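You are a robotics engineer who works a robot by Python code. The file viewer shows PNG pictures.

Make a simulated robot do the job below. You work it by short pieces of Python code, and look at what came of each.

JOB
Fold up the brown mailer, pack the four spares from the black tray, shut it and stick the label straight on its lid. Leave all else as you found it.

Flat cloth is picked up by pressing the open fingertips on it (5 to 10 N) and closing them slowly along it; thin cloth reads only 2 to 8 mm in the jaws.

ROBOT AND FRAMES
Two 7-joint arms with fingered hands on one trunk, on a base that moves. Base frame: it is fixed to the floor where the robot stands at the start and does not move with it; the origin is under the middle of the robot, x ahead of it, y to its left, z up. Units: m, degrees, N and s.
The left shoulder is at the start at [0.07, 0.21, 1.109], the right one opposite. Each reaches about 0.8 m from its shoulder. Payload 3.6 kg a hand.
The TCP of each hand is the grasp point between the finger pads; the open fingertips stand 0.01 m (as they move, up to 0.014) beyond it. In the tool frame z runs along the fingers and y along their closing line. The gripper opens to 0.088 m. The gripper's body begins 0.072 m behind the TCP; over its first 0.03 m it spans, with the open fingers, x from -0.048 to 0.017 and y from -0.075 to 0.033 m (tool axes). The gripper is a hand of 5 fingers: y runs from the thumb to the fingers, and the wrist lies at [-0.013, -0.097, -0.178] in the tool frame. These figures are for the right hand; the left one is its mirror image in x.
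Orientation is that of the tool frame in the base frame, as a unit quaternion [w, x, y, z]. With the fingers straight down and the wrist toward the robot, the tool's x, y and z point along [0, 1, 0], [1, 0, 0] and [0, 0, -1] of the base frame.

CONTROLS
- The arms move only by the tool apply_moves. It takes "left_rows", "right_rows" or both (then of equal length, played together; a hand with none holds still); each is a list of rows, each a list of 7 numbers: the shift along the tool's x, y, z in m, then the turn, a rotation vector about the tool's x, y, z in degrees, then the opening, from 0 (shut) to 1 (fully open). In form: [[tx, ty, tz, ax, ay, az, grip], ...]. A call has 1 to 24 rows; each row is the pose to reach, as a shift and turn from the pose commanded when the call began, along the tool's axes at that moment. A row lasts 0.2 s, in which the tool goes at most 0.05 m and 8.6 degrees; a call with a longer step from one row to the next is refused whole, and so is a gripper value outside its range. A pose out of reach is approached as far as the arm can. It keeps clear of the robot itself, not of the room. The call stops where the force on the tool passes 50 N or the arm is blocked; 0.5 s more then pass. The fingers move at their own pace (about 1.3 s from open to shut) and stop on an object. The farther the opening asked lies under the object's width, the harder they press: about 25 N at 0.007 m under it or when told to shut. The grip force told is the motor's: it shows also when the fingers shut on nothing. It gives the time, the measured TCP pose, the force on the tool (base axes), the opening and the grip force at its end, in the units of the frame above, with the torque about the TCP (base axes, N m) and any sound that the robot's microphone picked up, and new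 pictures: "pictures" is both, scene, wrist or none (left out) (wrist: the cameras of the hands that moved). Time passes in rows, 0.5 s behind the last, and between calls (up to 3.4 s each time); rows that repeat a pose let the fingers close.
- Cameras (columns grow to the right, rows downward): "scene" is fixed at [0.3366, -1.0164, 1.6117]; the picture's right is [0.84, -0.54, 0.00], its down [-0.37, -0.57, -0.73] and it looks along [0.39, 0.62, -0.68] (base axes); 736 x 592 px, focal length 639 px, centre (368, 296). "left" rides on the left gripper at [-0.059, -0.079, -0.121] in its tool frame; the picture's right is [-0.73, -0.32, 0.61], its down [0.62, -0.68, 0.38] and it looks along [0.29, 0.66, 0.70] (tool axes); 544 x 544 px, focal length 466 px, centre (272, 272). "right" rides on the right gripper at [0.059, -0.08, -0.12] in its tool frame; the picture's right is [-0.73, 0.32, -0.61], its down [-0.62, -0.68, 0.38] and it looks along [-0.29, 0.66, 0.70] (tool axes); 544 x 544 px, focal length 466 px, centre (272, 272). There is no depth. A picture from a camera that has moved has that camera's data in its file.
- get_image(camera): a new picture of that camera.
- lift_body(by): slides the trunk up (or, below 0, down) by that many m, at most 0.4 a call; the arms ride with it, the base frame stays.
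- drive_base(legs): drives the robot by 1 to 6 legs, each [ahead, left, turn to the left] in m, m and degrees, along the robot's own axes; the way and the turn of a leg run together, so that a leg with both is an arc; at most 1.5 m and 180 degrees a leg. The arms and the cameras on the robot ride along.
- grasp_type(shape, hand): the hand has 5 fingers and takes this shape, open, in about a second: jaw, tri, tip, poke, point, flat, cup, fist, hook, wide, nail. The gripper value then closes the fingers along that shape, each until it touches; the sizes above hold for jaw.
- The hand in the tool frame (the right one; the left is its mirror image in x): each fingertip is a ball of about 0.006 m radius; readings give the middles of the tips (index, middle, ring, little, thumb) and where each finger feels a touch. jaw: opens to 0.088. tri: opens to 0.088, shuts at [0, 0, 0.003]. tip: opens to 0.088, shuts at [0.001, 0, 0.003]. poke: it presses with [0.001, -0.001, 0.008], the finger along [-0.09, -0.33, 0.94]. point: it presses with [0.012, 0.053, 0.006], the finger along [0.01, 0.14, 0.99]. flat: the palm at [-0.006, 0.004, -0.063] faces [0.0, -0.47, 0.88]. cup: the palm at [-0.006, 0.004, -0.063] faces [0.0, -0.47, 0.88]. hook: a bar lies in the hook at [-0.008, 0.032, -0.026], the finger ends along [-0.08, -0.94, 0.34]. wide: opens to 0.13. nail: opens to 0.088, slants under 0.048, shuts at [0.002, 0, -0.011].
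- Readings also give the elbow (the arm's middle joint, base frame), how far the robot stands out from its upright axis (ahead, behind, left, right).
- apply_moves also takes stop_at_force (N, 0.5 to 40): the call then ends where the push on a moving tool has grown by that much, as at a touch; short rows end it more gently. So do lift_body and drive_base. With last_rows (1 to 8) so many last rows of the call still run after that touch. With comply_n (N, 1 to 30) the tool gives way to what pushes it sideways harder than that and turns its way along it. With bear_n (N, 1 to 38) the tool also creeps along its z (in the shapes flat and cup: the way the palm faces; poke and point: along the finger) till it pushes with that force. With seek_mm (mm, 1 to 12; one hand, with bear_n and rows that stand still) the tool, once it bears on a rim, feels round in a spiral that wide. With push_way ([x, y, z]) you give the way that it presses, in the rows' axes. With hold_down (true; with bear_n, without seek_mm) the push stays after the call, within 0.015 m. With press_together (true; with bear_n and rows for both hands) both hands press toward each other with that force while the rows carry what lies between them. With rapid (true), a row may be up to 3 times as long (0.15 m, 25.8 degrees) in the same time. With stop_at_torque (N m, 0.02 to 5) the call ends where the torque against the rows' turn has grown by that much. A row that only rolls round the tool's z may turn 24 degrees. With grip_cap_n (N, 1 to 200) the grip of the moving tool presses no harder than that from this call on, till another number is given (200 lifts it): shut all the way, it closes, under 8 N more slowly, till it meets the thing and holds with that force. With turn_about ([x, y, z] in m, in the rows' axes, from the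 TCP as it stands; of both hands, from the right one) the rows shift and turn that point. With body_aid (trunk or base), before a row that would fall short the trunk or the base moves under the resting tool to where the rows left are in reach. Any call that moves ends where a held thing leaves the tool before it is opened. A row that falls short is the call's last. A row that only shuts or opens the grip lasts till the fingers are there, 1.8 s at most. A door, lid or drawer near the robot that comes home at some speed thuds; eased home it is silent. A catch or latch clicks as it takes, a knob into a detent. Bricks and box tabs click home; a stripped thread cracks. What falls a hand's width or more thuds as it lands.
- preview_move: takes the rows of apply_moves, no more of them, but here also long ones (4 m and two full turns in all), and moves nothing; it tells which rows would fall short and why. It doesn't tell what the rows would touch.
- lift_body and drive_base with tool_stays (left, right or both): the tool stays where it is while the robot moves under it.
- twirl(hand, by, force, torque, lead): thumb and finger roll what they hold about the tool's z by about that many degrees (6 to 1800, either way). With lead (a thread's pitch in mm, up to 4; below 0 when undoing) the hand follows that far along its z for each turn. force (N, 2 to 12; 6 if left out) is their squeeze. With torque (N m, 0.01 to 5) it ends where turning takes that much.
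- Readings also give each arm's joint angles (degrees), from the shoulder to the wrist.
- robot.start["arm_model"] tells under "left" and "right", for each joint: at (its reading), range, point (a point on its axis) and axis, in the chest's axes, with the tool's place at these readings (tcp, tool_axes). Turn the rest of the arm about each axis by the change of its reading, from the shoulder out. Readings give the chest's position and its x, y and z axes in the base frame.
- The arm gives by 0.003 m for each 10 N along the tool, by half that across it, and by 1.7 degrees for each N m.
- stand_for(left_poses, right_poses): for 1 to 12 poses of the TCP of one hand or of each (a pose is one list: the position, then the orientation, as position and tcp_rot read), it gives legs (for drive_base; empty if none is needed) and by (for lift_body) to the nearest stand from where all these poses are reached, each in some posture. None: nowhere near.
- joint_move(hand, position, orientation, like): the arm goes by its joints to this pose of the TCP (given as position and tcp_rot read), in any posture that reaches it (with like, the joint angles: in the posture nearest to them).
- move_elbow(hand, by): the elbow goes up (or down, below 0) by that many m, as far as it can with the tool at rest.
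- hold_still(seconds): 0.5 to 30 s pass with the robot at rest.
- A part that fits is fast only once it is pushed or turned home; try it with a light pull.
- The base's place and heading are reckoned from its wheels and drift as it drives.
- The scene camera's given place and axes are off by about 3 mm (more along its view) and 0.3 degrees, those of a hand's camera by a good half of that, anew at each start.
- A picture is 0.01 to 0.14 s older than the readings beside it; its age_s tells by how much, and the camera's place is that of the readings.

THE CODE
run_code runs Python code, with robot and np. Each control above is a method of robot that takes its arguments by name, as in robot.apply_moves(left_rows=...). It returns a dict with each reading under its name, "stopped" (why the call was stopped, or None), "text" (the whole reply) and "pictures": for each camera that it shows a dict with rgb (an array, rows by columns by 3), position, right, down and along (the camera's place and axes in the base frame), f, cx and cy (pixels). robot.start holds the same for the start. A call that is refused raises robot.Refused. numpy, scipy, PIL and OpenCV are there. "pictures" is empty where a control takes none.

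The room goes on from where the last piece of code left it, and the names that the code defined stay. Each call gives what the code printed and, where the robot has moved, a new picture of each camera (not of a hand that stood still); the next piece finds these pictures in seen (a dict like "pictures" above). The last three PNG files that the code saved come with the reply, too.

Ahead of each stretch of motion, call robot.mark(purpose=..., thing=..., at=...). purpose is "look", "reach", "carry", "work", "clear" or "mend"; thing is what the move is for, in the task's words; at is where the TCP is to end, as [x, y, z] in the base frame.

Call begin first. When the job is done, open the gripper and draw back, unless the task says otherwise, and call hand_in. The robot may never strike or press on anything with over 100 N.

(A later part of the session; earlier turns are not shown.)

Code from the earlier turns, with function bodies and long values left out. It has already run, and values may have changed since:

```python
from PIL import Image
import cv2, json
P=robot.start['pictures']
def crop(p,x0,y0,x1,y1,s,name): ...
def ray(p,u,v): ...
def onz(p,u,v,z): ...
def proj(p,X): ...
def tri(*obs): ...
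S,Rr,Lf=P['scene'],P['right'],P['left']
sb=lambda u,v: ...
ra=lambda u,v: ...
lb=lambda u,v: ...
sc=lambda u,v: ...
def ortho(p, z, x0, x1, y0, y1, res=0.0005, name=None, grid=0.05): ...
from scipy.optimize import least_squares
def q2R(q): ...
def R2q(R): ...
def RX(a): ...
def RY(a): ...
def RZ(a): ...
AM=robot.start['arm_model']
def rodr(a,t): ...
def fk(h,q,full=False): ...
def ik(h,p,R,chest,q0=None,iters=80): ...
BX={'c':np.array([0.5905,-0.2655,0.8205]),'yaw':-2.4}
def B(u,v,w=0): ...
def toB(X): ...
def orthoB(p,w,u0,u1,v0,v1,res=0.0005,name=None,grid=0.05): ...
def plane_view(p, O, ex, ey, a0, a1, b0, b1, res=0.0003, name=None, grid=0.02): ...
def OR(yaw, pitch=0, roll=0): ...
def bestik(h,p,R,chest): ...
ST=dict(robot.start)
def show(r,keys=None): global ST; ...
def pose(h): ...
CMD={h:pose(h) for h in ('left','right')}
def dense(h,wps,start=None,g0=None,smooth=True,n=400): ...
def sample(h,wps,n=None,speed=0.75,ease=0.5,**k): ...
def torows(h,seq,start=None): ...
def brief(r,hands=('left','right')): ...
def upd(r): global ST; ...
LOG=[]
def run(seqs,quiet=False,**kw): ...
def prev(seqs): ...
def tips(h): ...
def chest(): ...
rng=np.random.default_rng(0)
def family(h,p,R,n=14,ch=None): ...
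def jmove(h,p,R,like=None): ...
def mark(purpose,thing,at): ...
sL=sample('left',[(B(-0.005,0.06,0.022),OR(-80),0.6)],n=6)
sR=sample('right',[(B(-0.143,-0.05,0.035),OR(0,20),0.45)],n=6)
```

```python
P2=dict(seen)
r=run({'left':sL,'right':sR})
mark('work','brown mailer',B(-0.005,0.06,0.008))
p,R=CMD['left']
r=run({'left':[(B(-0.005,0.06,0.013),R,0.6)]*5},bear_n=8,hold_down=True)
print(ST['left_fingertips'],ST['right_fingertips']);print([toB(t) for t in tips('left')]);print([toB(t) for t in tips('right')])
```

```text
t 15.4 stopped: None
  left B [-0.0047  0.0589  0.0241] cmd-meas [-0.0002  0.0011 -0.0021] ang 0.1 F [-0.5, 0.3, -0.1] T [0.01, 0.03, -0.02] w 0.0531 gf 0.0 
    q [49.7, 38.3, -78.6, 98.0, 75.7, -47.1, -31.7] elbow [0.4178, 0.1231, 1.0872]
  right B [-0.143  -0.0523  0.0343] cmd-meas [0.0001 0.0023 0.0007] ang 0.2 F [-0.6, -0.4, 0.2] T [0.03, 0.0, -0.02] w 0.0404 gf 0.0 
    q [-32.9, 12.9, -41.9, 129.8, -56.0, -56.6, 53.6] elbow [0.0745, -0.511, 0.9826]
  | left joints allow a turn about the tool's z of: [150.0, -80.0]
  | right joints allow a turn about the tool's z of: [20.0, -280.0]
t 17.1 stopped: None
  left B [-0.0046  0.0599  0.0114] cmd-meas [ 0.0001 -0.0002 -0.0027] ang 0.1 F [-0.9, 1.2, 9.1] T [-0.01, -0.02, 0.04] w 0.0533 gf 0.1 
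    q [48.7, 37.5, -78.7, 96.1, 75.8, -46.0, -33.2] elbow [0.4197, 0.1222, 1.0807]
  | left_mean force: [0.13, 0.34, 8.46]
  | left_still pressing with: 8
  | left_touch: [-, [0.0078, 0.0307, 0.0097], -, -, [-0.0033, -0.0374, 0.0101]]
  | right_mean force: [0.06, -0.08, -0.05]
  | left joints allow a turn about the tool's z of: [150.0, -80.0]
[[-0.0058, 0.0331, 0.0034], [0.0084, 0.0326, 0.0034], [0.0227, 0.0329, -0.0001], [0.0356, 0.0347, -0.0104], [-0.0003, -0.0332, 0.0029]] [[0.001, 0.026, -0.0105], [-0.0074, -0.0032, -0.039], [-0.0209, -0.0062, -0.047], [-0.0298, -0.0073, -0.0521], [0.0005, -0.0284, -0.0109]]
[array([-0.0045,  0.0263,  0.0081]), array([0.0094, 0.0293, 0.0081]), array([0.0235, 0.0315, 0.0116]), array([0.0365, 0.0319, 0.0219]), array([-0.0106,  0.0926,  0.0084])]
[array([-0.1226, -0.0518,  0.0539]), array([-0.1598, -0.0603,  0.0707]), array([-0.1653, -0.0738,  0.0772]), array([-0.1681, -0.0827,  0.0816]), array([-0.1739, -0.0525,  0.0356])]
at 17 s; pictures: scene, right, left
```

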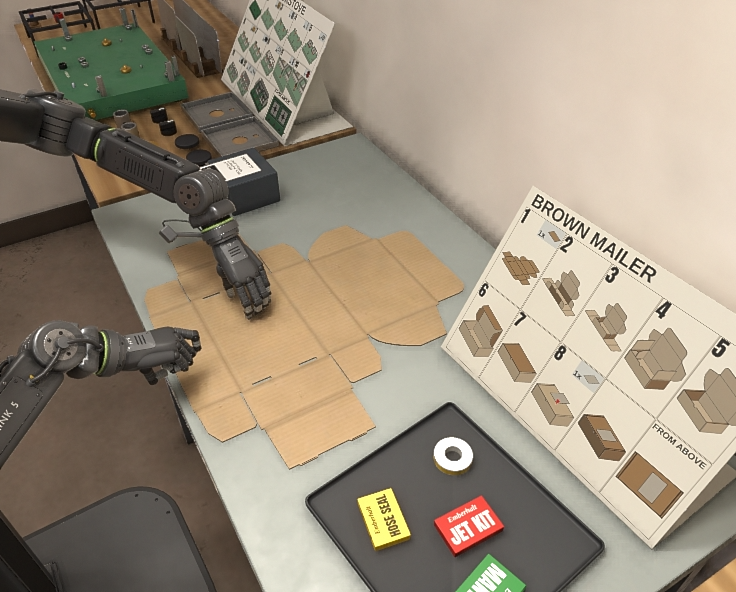

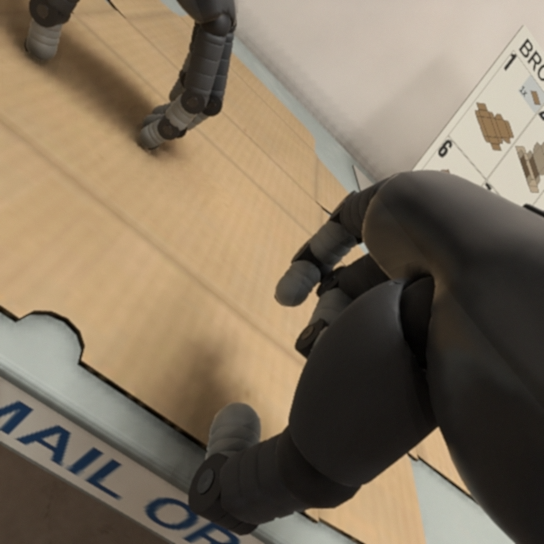

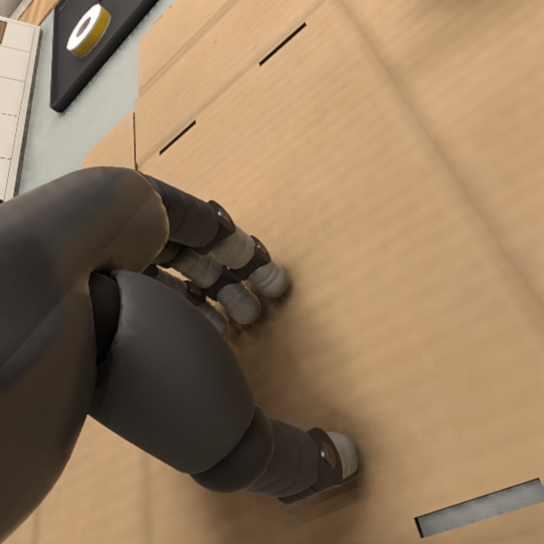

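```python
P3=dict(seen)
p,R=pose('right')
_=plane_view(P3['scene'],p,R[:,1],R[:,2],-0.12,0.08,-0.14,0.04,0.0002,'a.png')
crop(P3['right'],150,200,400,544,3.5,'b.png')
_=orthoB(P3['right'],0.001,-0.2,0.1,-0.15,0.15,0.00025,'c.png',grid=0.02)
```

```text
at 17 s; pictures: a.png, b.png, c.png
```

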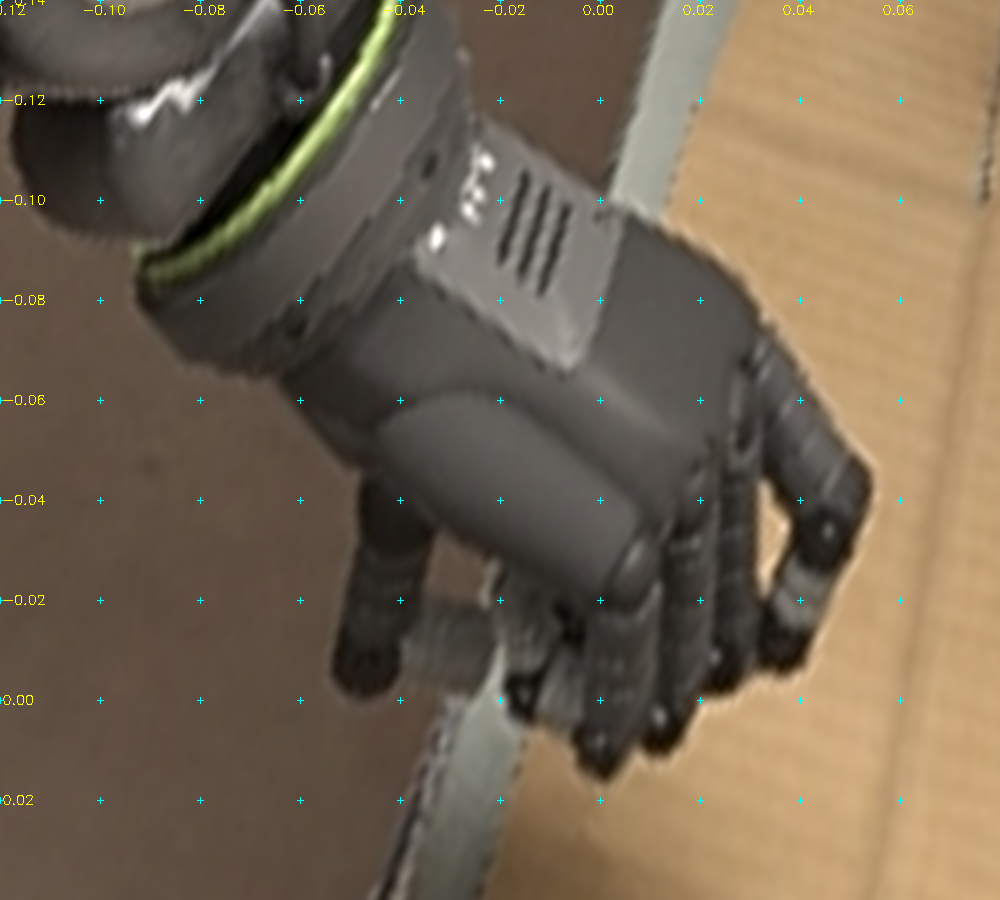

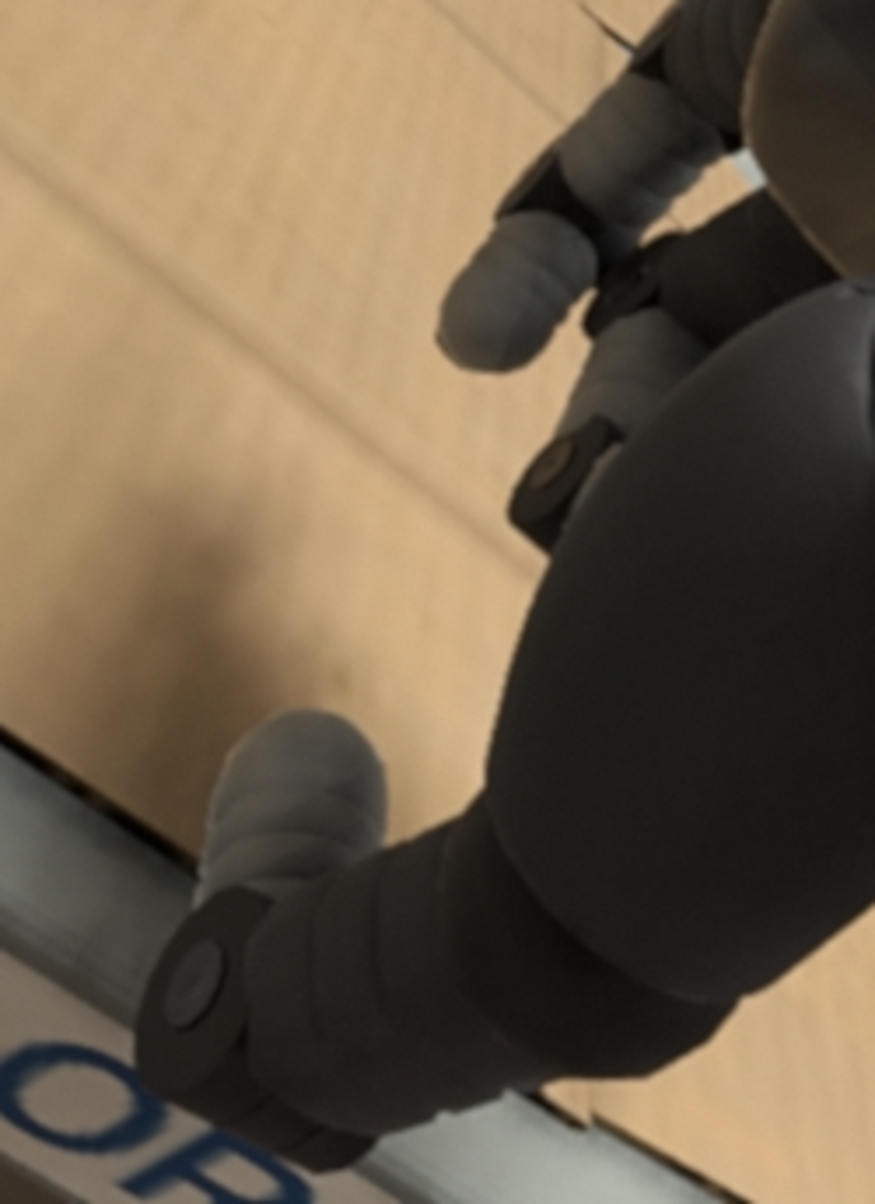

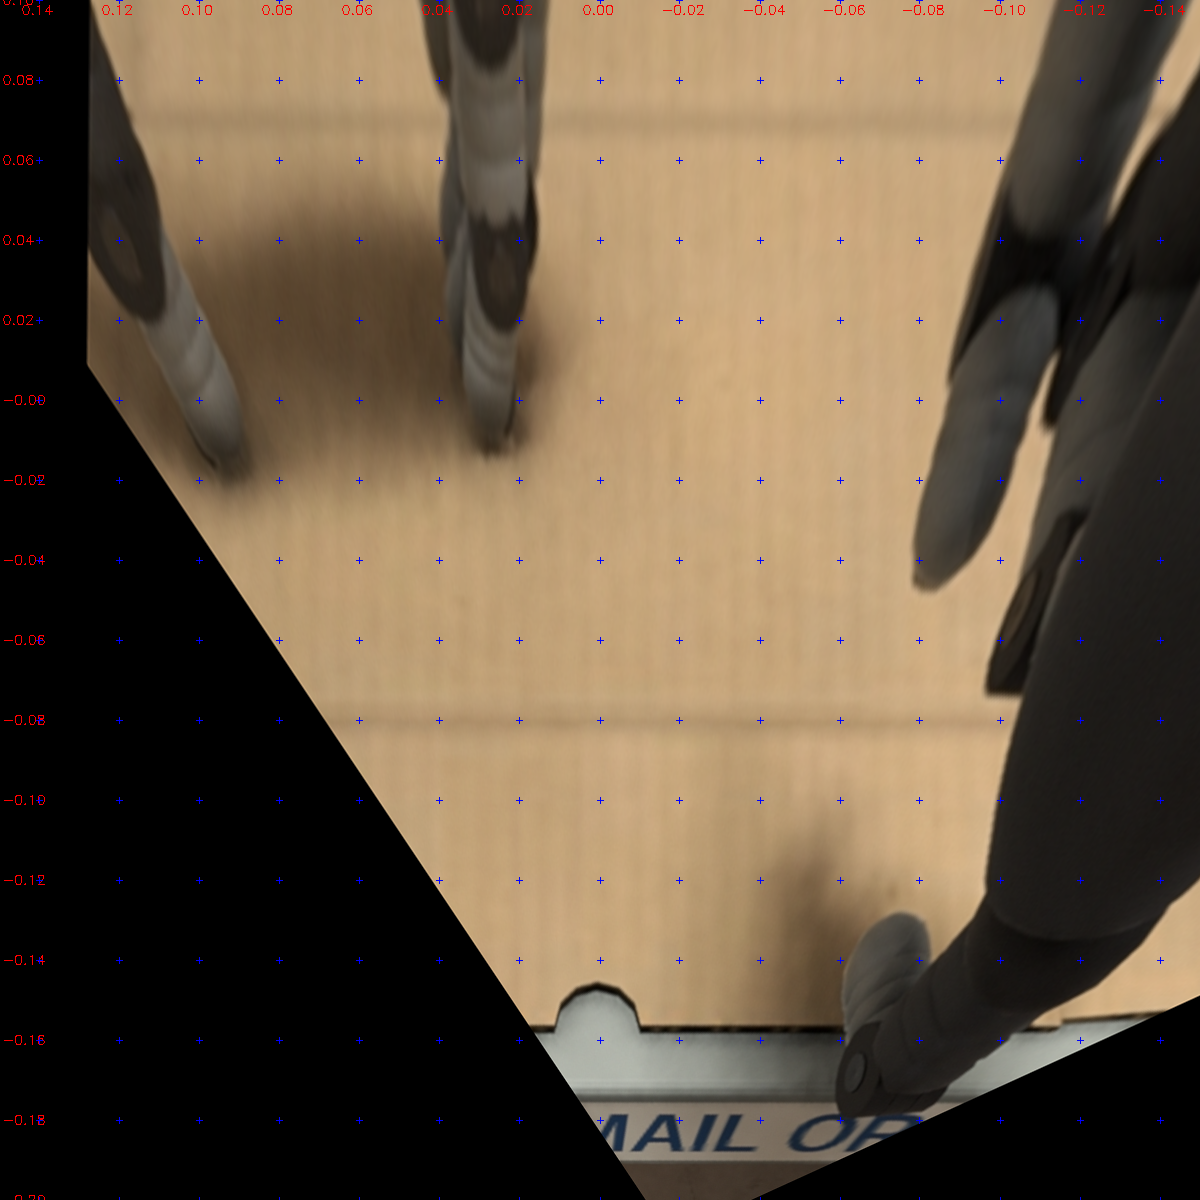

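```python
p,R=pose('right')
def onplane(cam,u,v,O,n):
    o,d=ray(cam,u,v);return o+d*((np.array(O)-o)@n)/(d@n)
for nm,(u,v),x in (('IP',(150+195/3.5,200+983/3.5),0.007),('nailI',(150+437/3.5,200+335/3.5),0.003)):
    print(nm,R.T@(onplane(P3['right'],u,v,p+R[:,0]*x,R[:,0])-p))
_=plane_view(P3['right'],p+R[:,0]*0.0005,R[:,1],R[:,2],-0.07,0.06,-0.07,0.02,0.0001,'a.png',grid=0.01)
print(proj(P3['right'],tips('right')))
p0,R0=np.array(robot.start['right_position']),q2R(robot.start['right_tcp_rot'])
print('IP open',R0.T@(onplane(P['right'],193,477,p0+R0[:,0]*0.007,R0[:,0])-p0))
```

```text
IP [ 0.007  -0.0466 -0.0127]
nailI [0.003  0.0261 0.0031]
[[302.7799 285.8539]
 [363.8032 342.6548]
 [419.0533 373.088 ]
 [456.932  391.391 ]
 [248.8038 427.5375]]
IP open [ 0.007  -0.0448 -0.0078]
at 17 s; pictures: a.png
```

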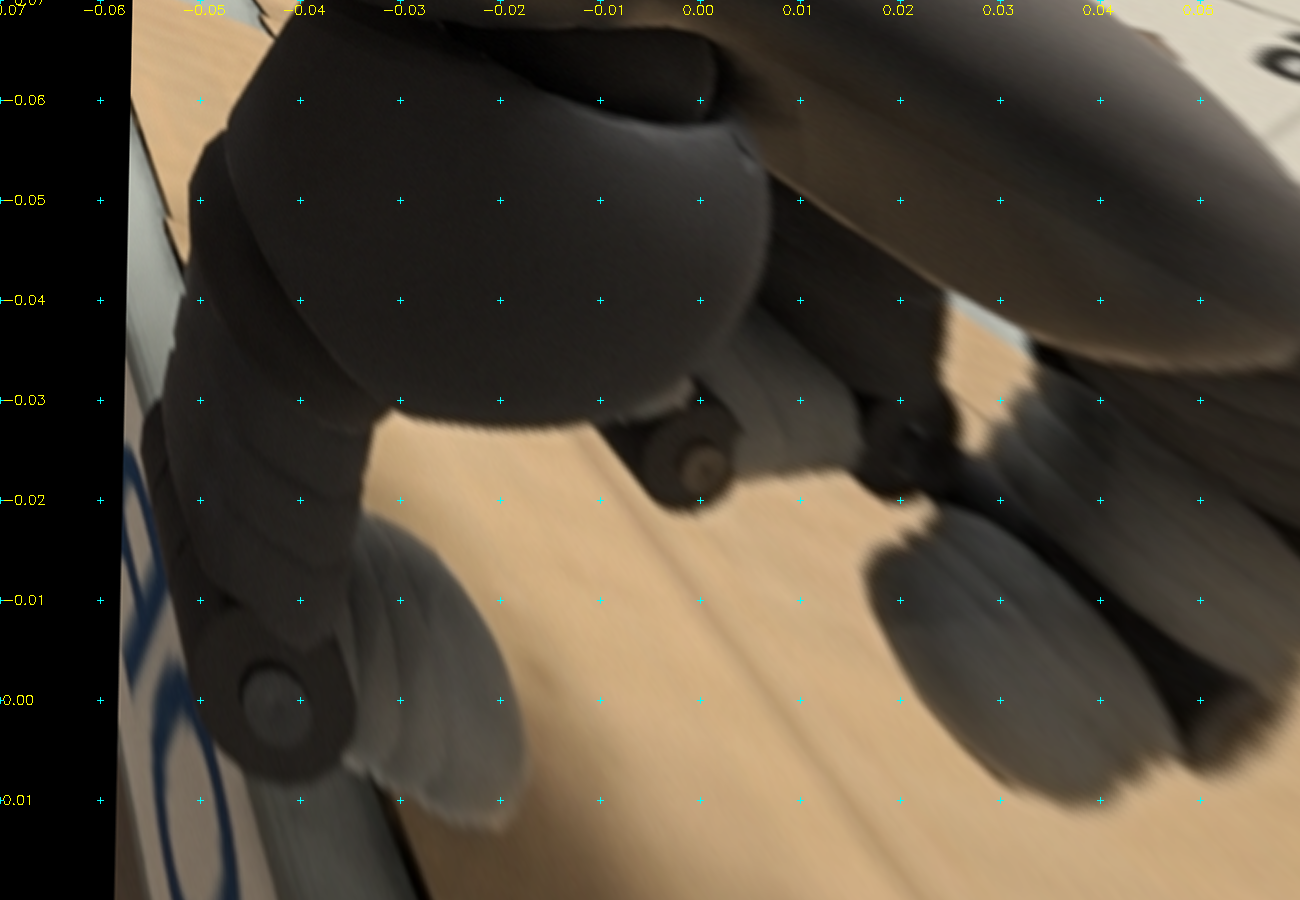

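```python
def at_tip(X,R,off): return np.array(X)-R@np.array(off)
TH=np.array([0.0005,-0.0313,-0.0109])
R=OR(0,4.5)
mark('work','brown mailer front wall',at_tip(B(-0.148,-0.05,0.0045),R,TH))
r=run({'right':sample('right',[(at_tip(B(-0.166,-0.05,0.008),R,TH),R,0.52)],n=5)})
print(ST['right_fingertips']);print([toB(t) for t in tips('right')])
p,R=CMD['right']
r=run({'right':[(p,R,0.52)]*5},bear_n=3)
print([toB(t) for t in tips('right')])
```

```text
t 18.7 stopped: None
  right B [-0.1346 -0.0517 -0.0001] cmd-meas [ 0.0007  0.0012 -0.0003] ang 0.1 F [0.3, -0.1, 0.2] T [0.02, 0.0, -0.01] w 0.0456 gf 0.1 
    q [-24.3, 10.8, -38.7, 126.5, -34.6, -69.2, 42.8] elbow [0.1138, -0.5017, 0.9638]
  | left_still pressing with: 8
  | left_touch: [-, [0.0079, 0.0318, 0.0093], -, -, [-0.0034, -0.0373, 0.0101]]
  | right joints allow a turn about the tool's z of: [30.0, -310.0]
[[0.0002, 0.029, -0.0109], [-0.0074, -0.0032, -0.039], [-0.0209, -0.0062, -0.047], [-0.0298, -0.0073, -0.0521], [0.0002, -0.03, -0.0107]]
[array([-0.1066, -0.0515,  0.0131]), array([-0.1409, -0.0591,  0.0385]), array([-0.1446, -0.0726,  0.0462]), array([-0.1461, -0.0815,  0.0512]), array([-0.1654, -0.0515,  0.0081])]
t 20.0 stopped: None
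  right B [-0.1348 -0.0514 -0.0024] cmd-meas [-0.0001  0.     -0.0014] ang 0.1 F [1.2, -0.3, 4.6] T [0.0, 0.11, 0.02] w 0.0452 gf 0.0 
    q [-24.3, 10.7, -38.7, 126.1, -34.6, -68.8, 43.0] elbow [0.1138, -0.5017, 0.9638]
  | left_mean force: [-0.54, 0.74, 8.0]
  | left_still pressing with: 8
  | left_touch: [-, [0.0067, 0.0323, 0.0099], -, -, [-0.0031, -0.0366, 0.0105]]
  | right_mean force: [-0.04, -0.09, 1.54]
  | right_touch: [-, -, -, -, [-0.0024, -0.0249, -0.0042]]
  | right joints allow a turn about the tool's z of: [30.0, -310.0]
[array([-0.1068, -0.0513,  0.0108]), array([-0.1411, -0.0589,  0.0362]), array([-0.1447, -0.0724,  0.0439]), array([-0.1462, -0.0813,  0.0489]), array([-0.1642, -0.0513,  0.0066])]
at 20 s; pictures: scene, right
```

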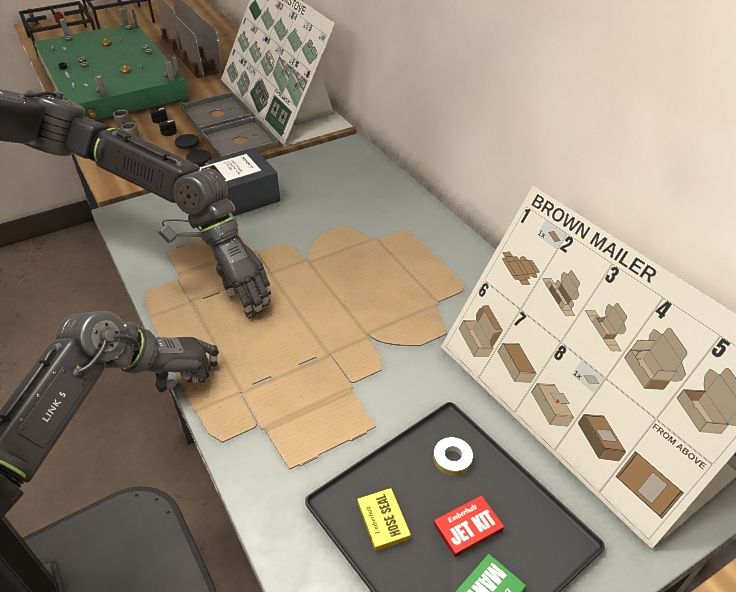

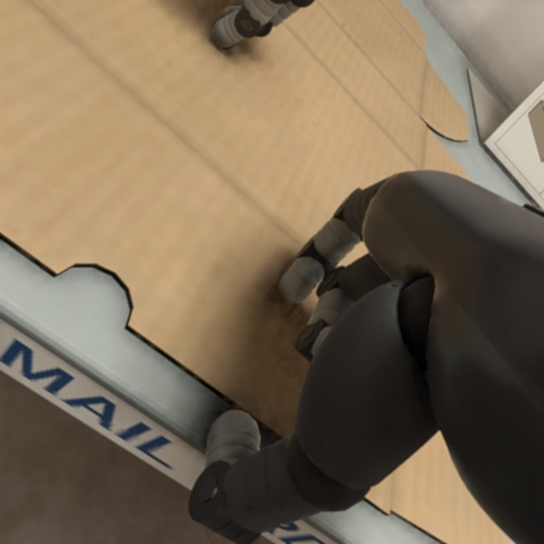

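```python
p,R=CMD['right']
du=B(1,0,0)-B(0,0,0);dv=B(0,1,0)-B(0,0,0);dw=np.array([0,0,1.])
r=run({'right':[(p+du*0.002*(i+1),R,0.52) for i in range(7)]},bear_n=3)
print([toB(t) for t in tips('right')])
```

```text
t 22.1 stopped: None
  right B [-0.1221 -0.0517 -0.0012] cmd-meas [ 0.0007  0.0002 -0.0012] ang 0.2 F [-4.1, -1.6, 3.9] T [-0.02, 0.08, 0.08] w 0.0473 gf 0.2 
    q [-22.1, 10.0, -37.8, 125.2, -32.6, -69.5, 41.7] elbow [0.1227, -0.5019, 0.9589]
  | left_still pressing with: 8
  | left_touch: [[-0.0082, 0.0279, 0.0103], [0.0063, 0.0304, 0.0102], -, -, [-0.0035, -0.0282, 0.0107]]
  | right_touch: [-, -, -, -, [-0.0018, -0.0269, -0.0064]]
  | right joints allow a turn about the tool's z of: [30.0, -310.0]
[array([-0.094 , -0.0515,  0.0119]), array([-0.1282, -0.0592,  0.0374]), array([-0.1318, -0.0727,  0.0452]), array([-0.1333, -0.0816,  0.0501]), array([-0.1527, -0.0511,  0.0078])]
at 22 s; pictures: scene, right, left
```

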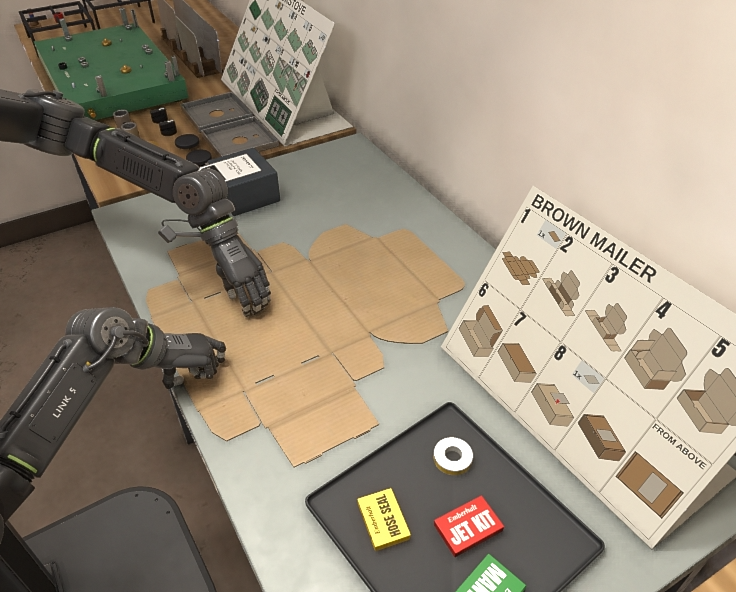

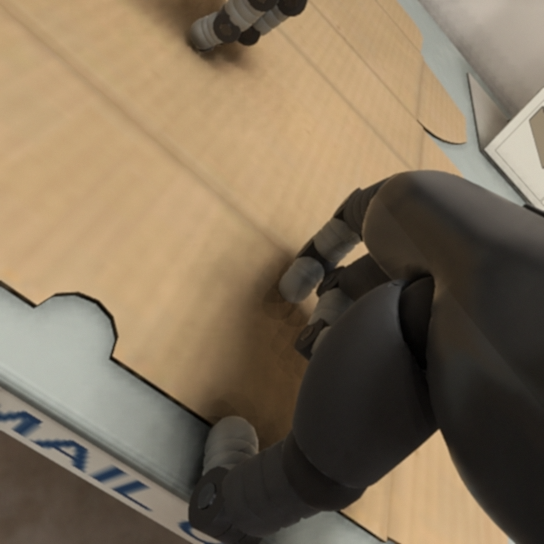

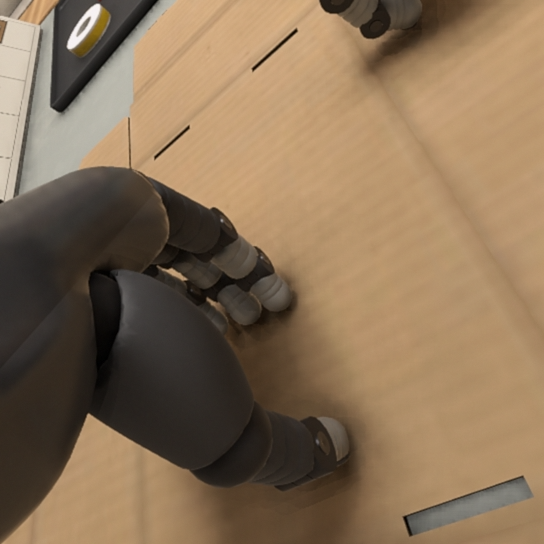

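```python
P4=dict(seen)
print(LOG[-1]['text'])
_=orthoB(P4['scene'],0,-0.2,0.4,-0.3,0.3,0.0005,'a.png')
crop(P4['right'],80,330,330,544,4,'b.png')
_=orthoB(P4['right'],0.0,-0.2,0.1,-0.15,0.15,0.00025,'c.png',grid=0.02)
```

```text
t: 22.1
left_position: [0.586, -0.2039, 0.8331]
left_tcp_rot: [0.001, 0.998, 0.068, 0.001]
left_ft_force: [1.2, -1.2, 3.9]
left_still pressing with: 8
left_torque: [0.05, -0.01, 0.02]
left_grip_width: 0.0436
left_finger_force: 5.3
left_shape: jaw
left_fingertips: [[-0.0051, 0.0262, 0.003], [0.0087, 0.031, 0.0026], [0.0227, 0.0329, -0.0001], [0.0356, 0.0347, -0.0104], [0.0001, -0.0255, 0.0016]]
left_touch: [[-0.0082, 0.0279, 0.0103], [0.0063, 0.0304, 0.0102], -, -, [-0.0035, -0.0282, 0.0107]]
left_joint angles: [48.6, 37.6, -78.7, 96.2, 75.7, -46.0, -33.2]
left_elbow: [0.419, 0.12, 1.084]
right_position: [0.4657, -0.311, 0.8193]
right_tcp_rot: [0.027, 0.721, 0.692, 0.027]
right_ft_force: [-4.1, -1.6, 3.9]
right_torque: [-0.02, 0.08, 0.08]
right_grip_width: 0.0473
right_finger_force: 0.2
right_shape: nail
right_fingertips: [[0.0002, 0.029, -0.0109], [-0.0074, -0.0032, -0.039], [-0.0209, -0.0062, -0.047], [-0.0298, -0.0073, -0.0521], [0.0006, -0.0298, -0.0113]]
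right_touch: [-, -, -, -, [-0.0018, -0.0269, -0.0064]]
right_joint angles: [-22.1, 10.0, -37.8, 125.2, -32.6, -69.5, 41.7]
right_elbow: [0.1227, -0.5019, 0.9589]
right joints allow a turn about the tool's z of: [30.0, -310.0]
trunk travel left (down, up): [-0.785, 0.155]
robot x, y, heading: [0.1495, -0.2546, 0.3]
stands out: [0.493, 0.267, 0.446, 0.317]
chest position: [0.15, -0.252, 1.2488]
chest axes: [[1.0, -0.0008, 0.0003], [0.0008, 1.0, -0.0003], [-0.0003, 0.0003, 1.0]]
at 22 s; pictures: a.png, b.png, c.png
```

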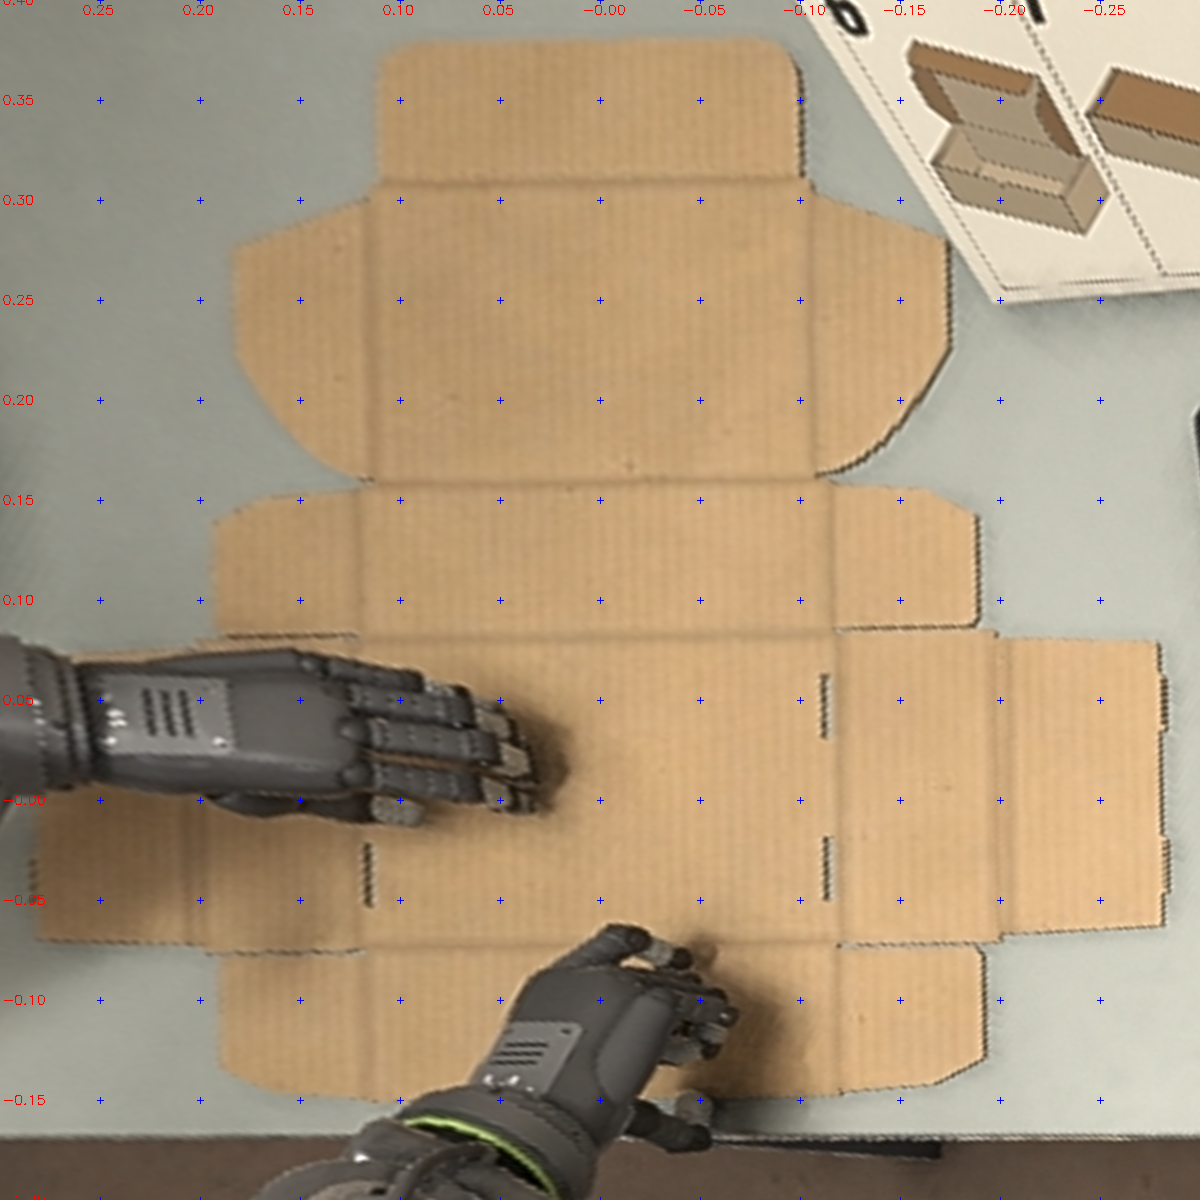

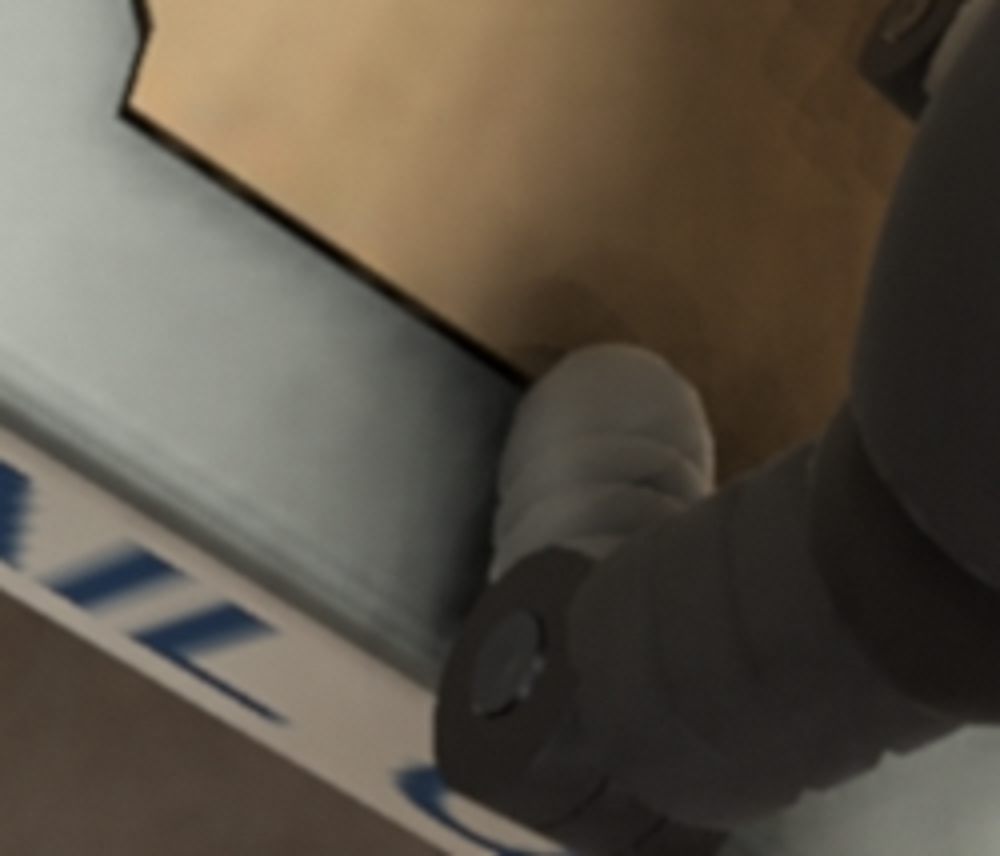

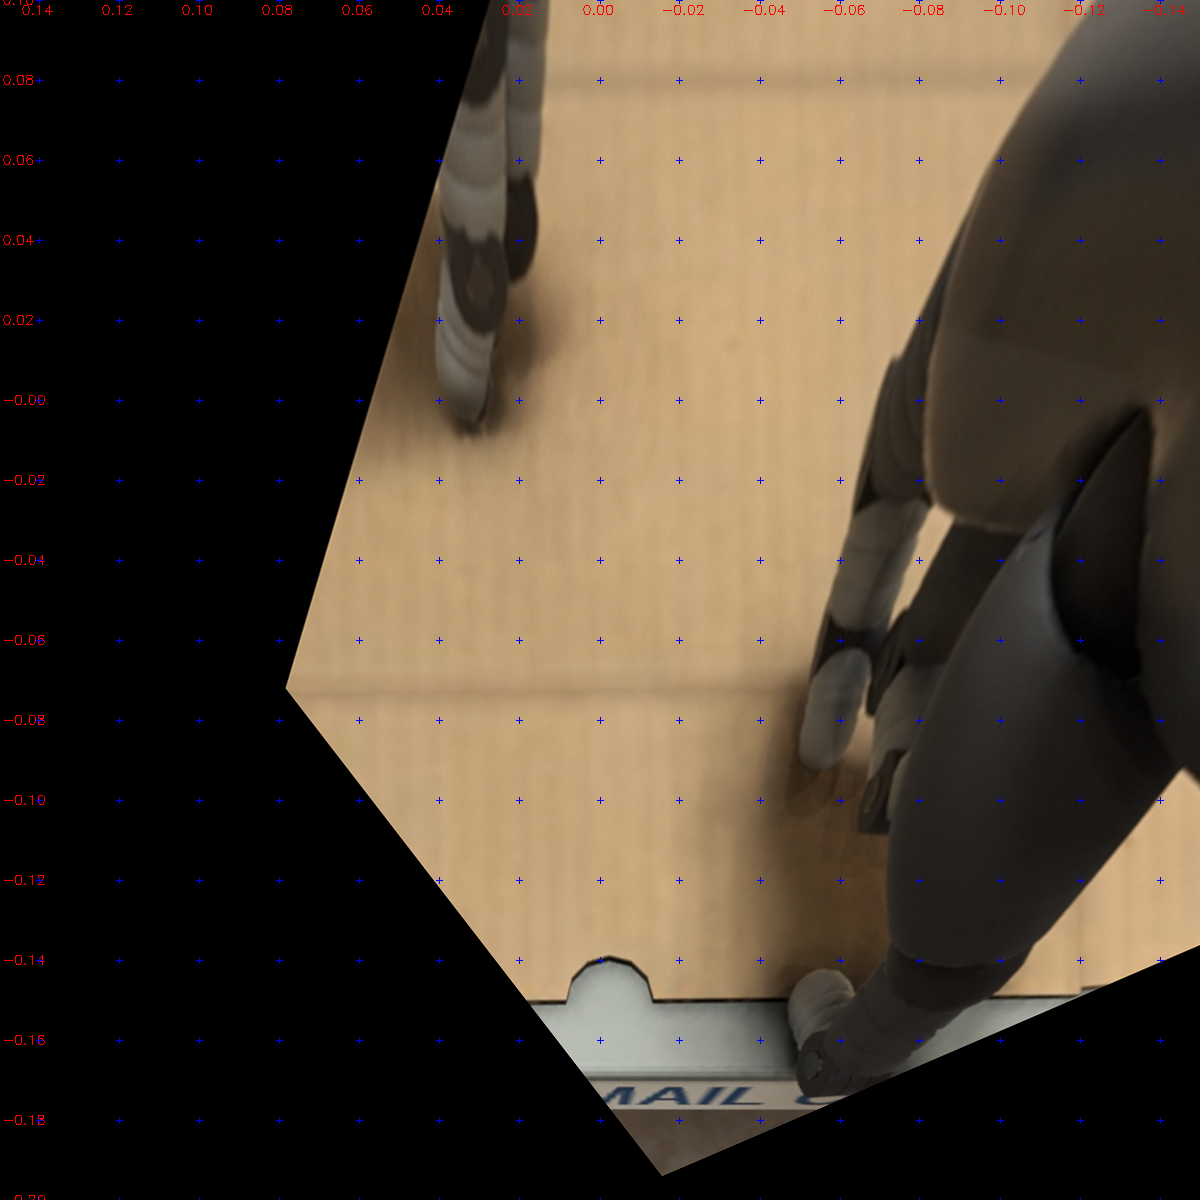

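```python
BX['c']=B(0.0045,-0.001,0);BX['yaw']=-2.4+0.7
du=B(1,0,0)-B(0,0,0);dv=B(0,1,0)-B(0,0,0)
p,R=CMD['right']
off=np.array([0,-0.0255,-0.0055])
c0=p+R@off
seq=[]
for i in range(1,9):
    th=np.radians(20*i/8)
    Ri=R@RX(-8*i/8)
    c=c0+du*0.077*(1-np.cos(th))+dw*0.077*np.sin(th)
    seq.append((c-Ri@off,Ri,0.52))
way=R.T@(du*np.cos(np.radians(8))-dw*np.sin(np.radians(8)))
mark('work','brown mailer front wall',seq[-1][0])
r=run({'right':seq},bear_n=4,push_way=[float(x) for x in way])
print([toB(t) for t in tips('right')])
```

```text
t 24.3 stopped: None
  right B [-0.1154 -0.0496  0.0262] cmd-meas [-0.  0. -0.] ang 0.3 F [0.3, -0.3, 0.1] T [-0.01, 0.03, -0.01] w 0.0461 gf 0.1 
    q [-23.5, 10.7, -39.3, 128.3, -39.8, -65.9, 43.8] elbow [0.1176, -0.5024, 0.9603]
  | left_still pressing with: 8
  | left_touch: [[-0.0078, 0.0332, 0.0104], [0.0062, 0.0299, 0.0105], -, -, [-0.0034, -0.03, 0.0095]]
  | right joints allow a turn about the tool's z of: [20.0, -300.0]
[array([-0.0893, -0.0496,  0.043 ]), array([-0.1268, -0.0568,  0.0637]), array([-0.1316, -0.0703,  0.0709]), array([-0.1338, -0.0791,  0.0756]), array([-0.1467, -0.0494,  0.0296])]
at 24 s; pictures: scene, right, left
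```

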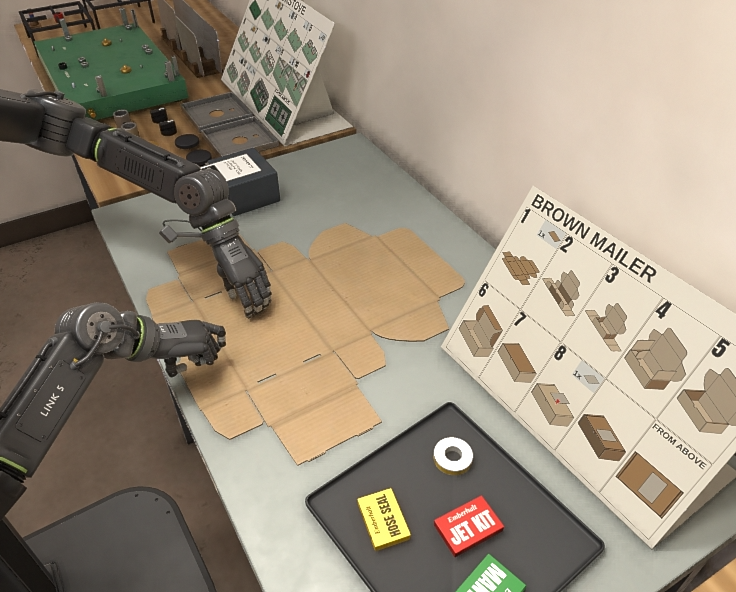

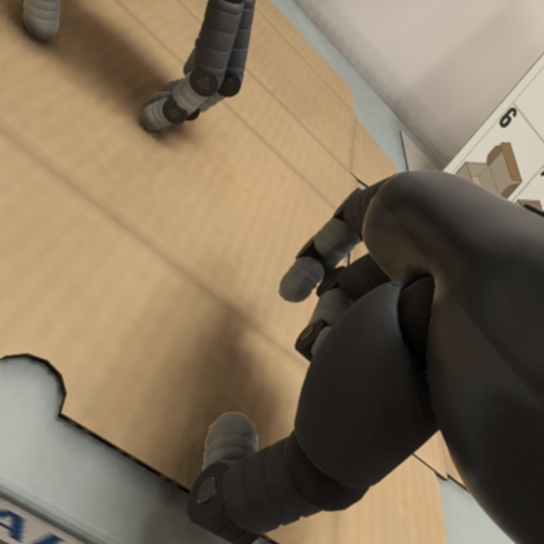

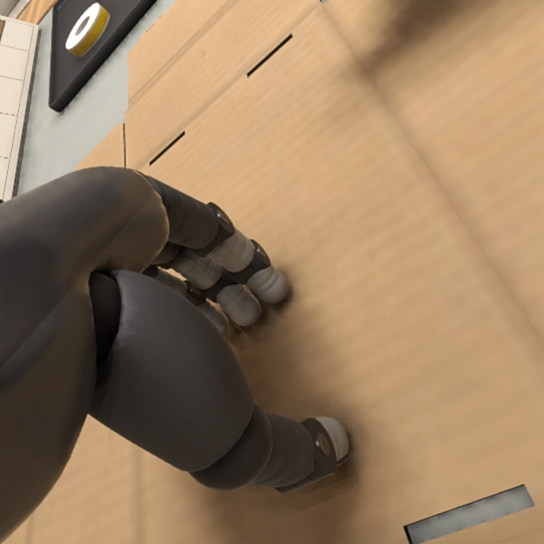

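```python
HU,HV,HW=0.0765,0.120,0.077
def T4(R=np.eye(3),t=(0,0,0)):
    T=np.eye(4);T[:3,:3]=R;T[:3,3]=t;return T
def hinge(pt,ax,ang):
    R=rodr(np.array(ax,float),np.radians(ang));pt=np.array(pt,float);return T4(R,pt-R@pt)
ANG=dict(front=0,back=0,lid=0,tuck=0,eFL=0,eFR=0,eBL=0,eBR=0,oL=0,oR=0,iL=0,iR=0,dL=0,dR=0,tilt=0)
def panels(A=None,c=None,yaw=None):
    A={**ANG,**(A or {})};c=BX['c'] if c is None else c;yaw=BX['yaw'] if yaw is None else yaw
    T0=T4(RZ(yaw),c)@hinge((BX.get('piv',0),0,0),(0,-1,0),A['tilt']);out={}
    def add(n,T,poly): out[n]=(np.c_[np.array(poly),np.zeros(len(poly)),np.ones(len(poly))]@T.T)[:,:3]
    add('base',T0,[(-HU,-HV),(HU,-HV),(HU,HV),(-HU,HV)])
    TF=T0@hinge((-HU,0,0),(0,1,0),A['front']);TB=T0@hinge((HU,0,0),(0,-1,0),A['back'])
    add('front',TF,[(-HU,-.118),(-HU-HW,-.118),(-HU-HW,-0.011),(-HU-HW+0.009,-0.005),(-HU-HW+0.009,0.005),(-HU-HW,0.011),(-HU-HW,.118),(-HU,.118)])
    add('back',TB,[(HU,-.118),(HU+HW,-.118),(HU+HW,.118),(HU,.118)])
    TL=TB@hinge((HU+HW,0,0),(0,-1,0),A['lid']);TT=TL@hinge((0.304,0,0),(0,-1,0),A['tuck'])
    add('lid',TL,[(HU+HW,-.111),(.304,-.111),(.304,.111),(HU+HW,.111)])
    add('tuck',TT,[(.304,-.106),(.357,-.106),(.370,-.1),(.375,-.087),(.375,.087),(.370,.1),(.357,.106),(.304,.106)])
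    for s,n in ((1,'L'),(-1,'R')):
        for g,T,m in ((-1,TF,'F'),(1,TB,'B')):
            add('e'+m+n,T@hinge((0,s*.117,0),(s,0,0),A['e'+m+n]),[(g*.080,s*.117),(g*.080,s*.191),(g*.135,s*.191),(g*.148,s*.165),(g*.151,s*.117)])
        TO=T0@hinge((0,s*HV,0),(s,0,0),A['o'+n]);TS=TO@hinge((0,s*.199,0),(s,0,0),A['i'+n]/2);TI=TS@hinge((0,s*.207,0),(s,0,0),A['i'+n]/2)
        add('o'+n,TO,[(-.078,s*HV),(-.078,s*.199),(.078,s*.199),(.078,s*HV)])
        add('i'+n,TI,[(-.073,s*.207),(-.071,s*.281),(.071,s*.281),(.073,s*.207)])
        add('d'+n,TL@hinge((0,s*.111,0),(s,0,0),A['d'+n]),[(.156,s*.111),(.162,s*.128),(.177,s*.147),(.198,s*.165),(.221,s*.179),(.274,s*.179),(.297,s*.111)])
        for g in (-1,1): add('slot%s%d'%(n,g),T0,[(g*.025,s*.112),(g*.056,s*.112),(g*.056,s*.1165),(g*.025,s*.1165)])
    return out
def overlay(cam,name,box=None,s=3,A=None,pts=(),only=None,**k):
    h,w=cam['rgb'].shape[:2];x0,y0,x1,y1=box or (0,0,w,h)
    im=np.ascontiguousarray(Image.fromarray(cam['rgb']).crop((x0,y0,x1,y1)).resize((int((x1-x0)*s),int((y1-y0)*s)),Image.BICUBIC))
    im=im.copy()
    for n,pl in panels(A,**k).items():
        if only is not None and n not in only: continue
        for a,b in zip(pl,np.roll(pl,-1,0)):
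            X=a+(b-a)*np.linspace(0,1,12)[:,None];ok=(X-cam['position'])@cam['along']>0.03
            if ok.sum()>1: cv2.polylines(im,[((proj(cam,X[ok])-[x0,y0])*s).astype(np.int32)],False,(0,60,255),1,cv2.LINE_AA)
    for X in pts: cv2.drawMarker(im,tuple(int(v) for v in (proj(cam,X)-[x0,y0])*s),(255,0,0),cv2.MARKER_CROSS,10,1)
    Image.fromarray(im).save(name)
from scipy.ndimage import map_coordinates,gaussian_filter
def fitflat(cam,use,rad=5,iters=3):
    f=cam['rgb'].astype(float);g=gaussian_filter((f[...,0]-f[...,2])/(f.sum(-1)+30),0.7)
    lum=f.mean(-1)
    x=np.array([BX['c'][0],BX['c'][1],BX['yaw']])
    def pts(x):
        Pn=panels(None,np.array([x[0],x[1],BX['c'][2]]),x[2]);o=[];t=[]
        for n,es in use.items():
            pl=Pn[n]
            for e in es:
                a,b=pl[e],pl[(e+1)%len(pl)]
                for k in np.linspace(.12,.88,8): o.append(a+(b-a)*k);t.append(a+(b-a)*(k+0.01))
        o=proj(cam,np.array(o));t=proj(cam,np.array(t))-o;t/=np.linalg.norm(t,axis=1)[:,None]
        return o,np.c_[-t[:,1],t[:,0]]
    for it in range(iters):
        o,nn=pts(x);ss=np.arange(-rad,rad+.01,.25)
        Q=o[:,None]+nn[:,None]*ss[None,:,None]
        pr=map_coordinates(g,[Q[...,1]-.5,Q[...,0]-.5],order=1);d=np.abs(np.gradient(pr,axis=1));k=d.argmax(1)
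        l=map_coordinates(lum,[Q[...,1]-.5,Q[...,0]-.5],order=1)
        ok=(d.max(1)>0.006)&(l[:,0]>100)&(l[:,-1]>100);tg=o+nn*ss[k][:,None]
        res=least_squares(lambda x:((pts(x)[0]-tg)*nn).sum(1)[ok],x,loss='cauchy',f_scale=0.5,x_scale=[.001,.001,.3]);x=res.x
    return x,ok.sum(),np.median(np.abs(res.fun))
USE={'tuck':[0,3,6],'dL':[3,4,5],'dR':[3,4,5],'eBR':[1,3],'eBL':[1,3],'iR':[0,1,2],'eFR':[1,3],'eFL':[1,3],'iL':[1,2]}
sv=dict(BX);BX['c']=np.array([0.5905,-0.2645,0.8205]);BX['yaw']=-2.4
X0=fitflat(S,USE);print('start',X0)
BX.update(sv);X1=fitflat(seen['scene'],USE,rad=6);print('now',X1)
BX['c']=np.array([X1[0][0]-0.0012,X1[0][1],0.8205]);BX['yaw']=X1[0][2]
overlay(seen['scene'],'a.png',(120,200,480,490),3.5);overlay(seen['right'],'b.png',None,2);overlay(seen['left'],'c.png',None,2)
```

```text
start (array([ 0.5907, -0.2651, -2.2981]), np.int64(176), np.float64(0.26506865982674077))
now (array([ 0.5969, -0.2641, -0.9784]), np.int64(161), np.float64(0.46700345420429845))
at 24 s; pictures: a.png, b.png, c.png
```

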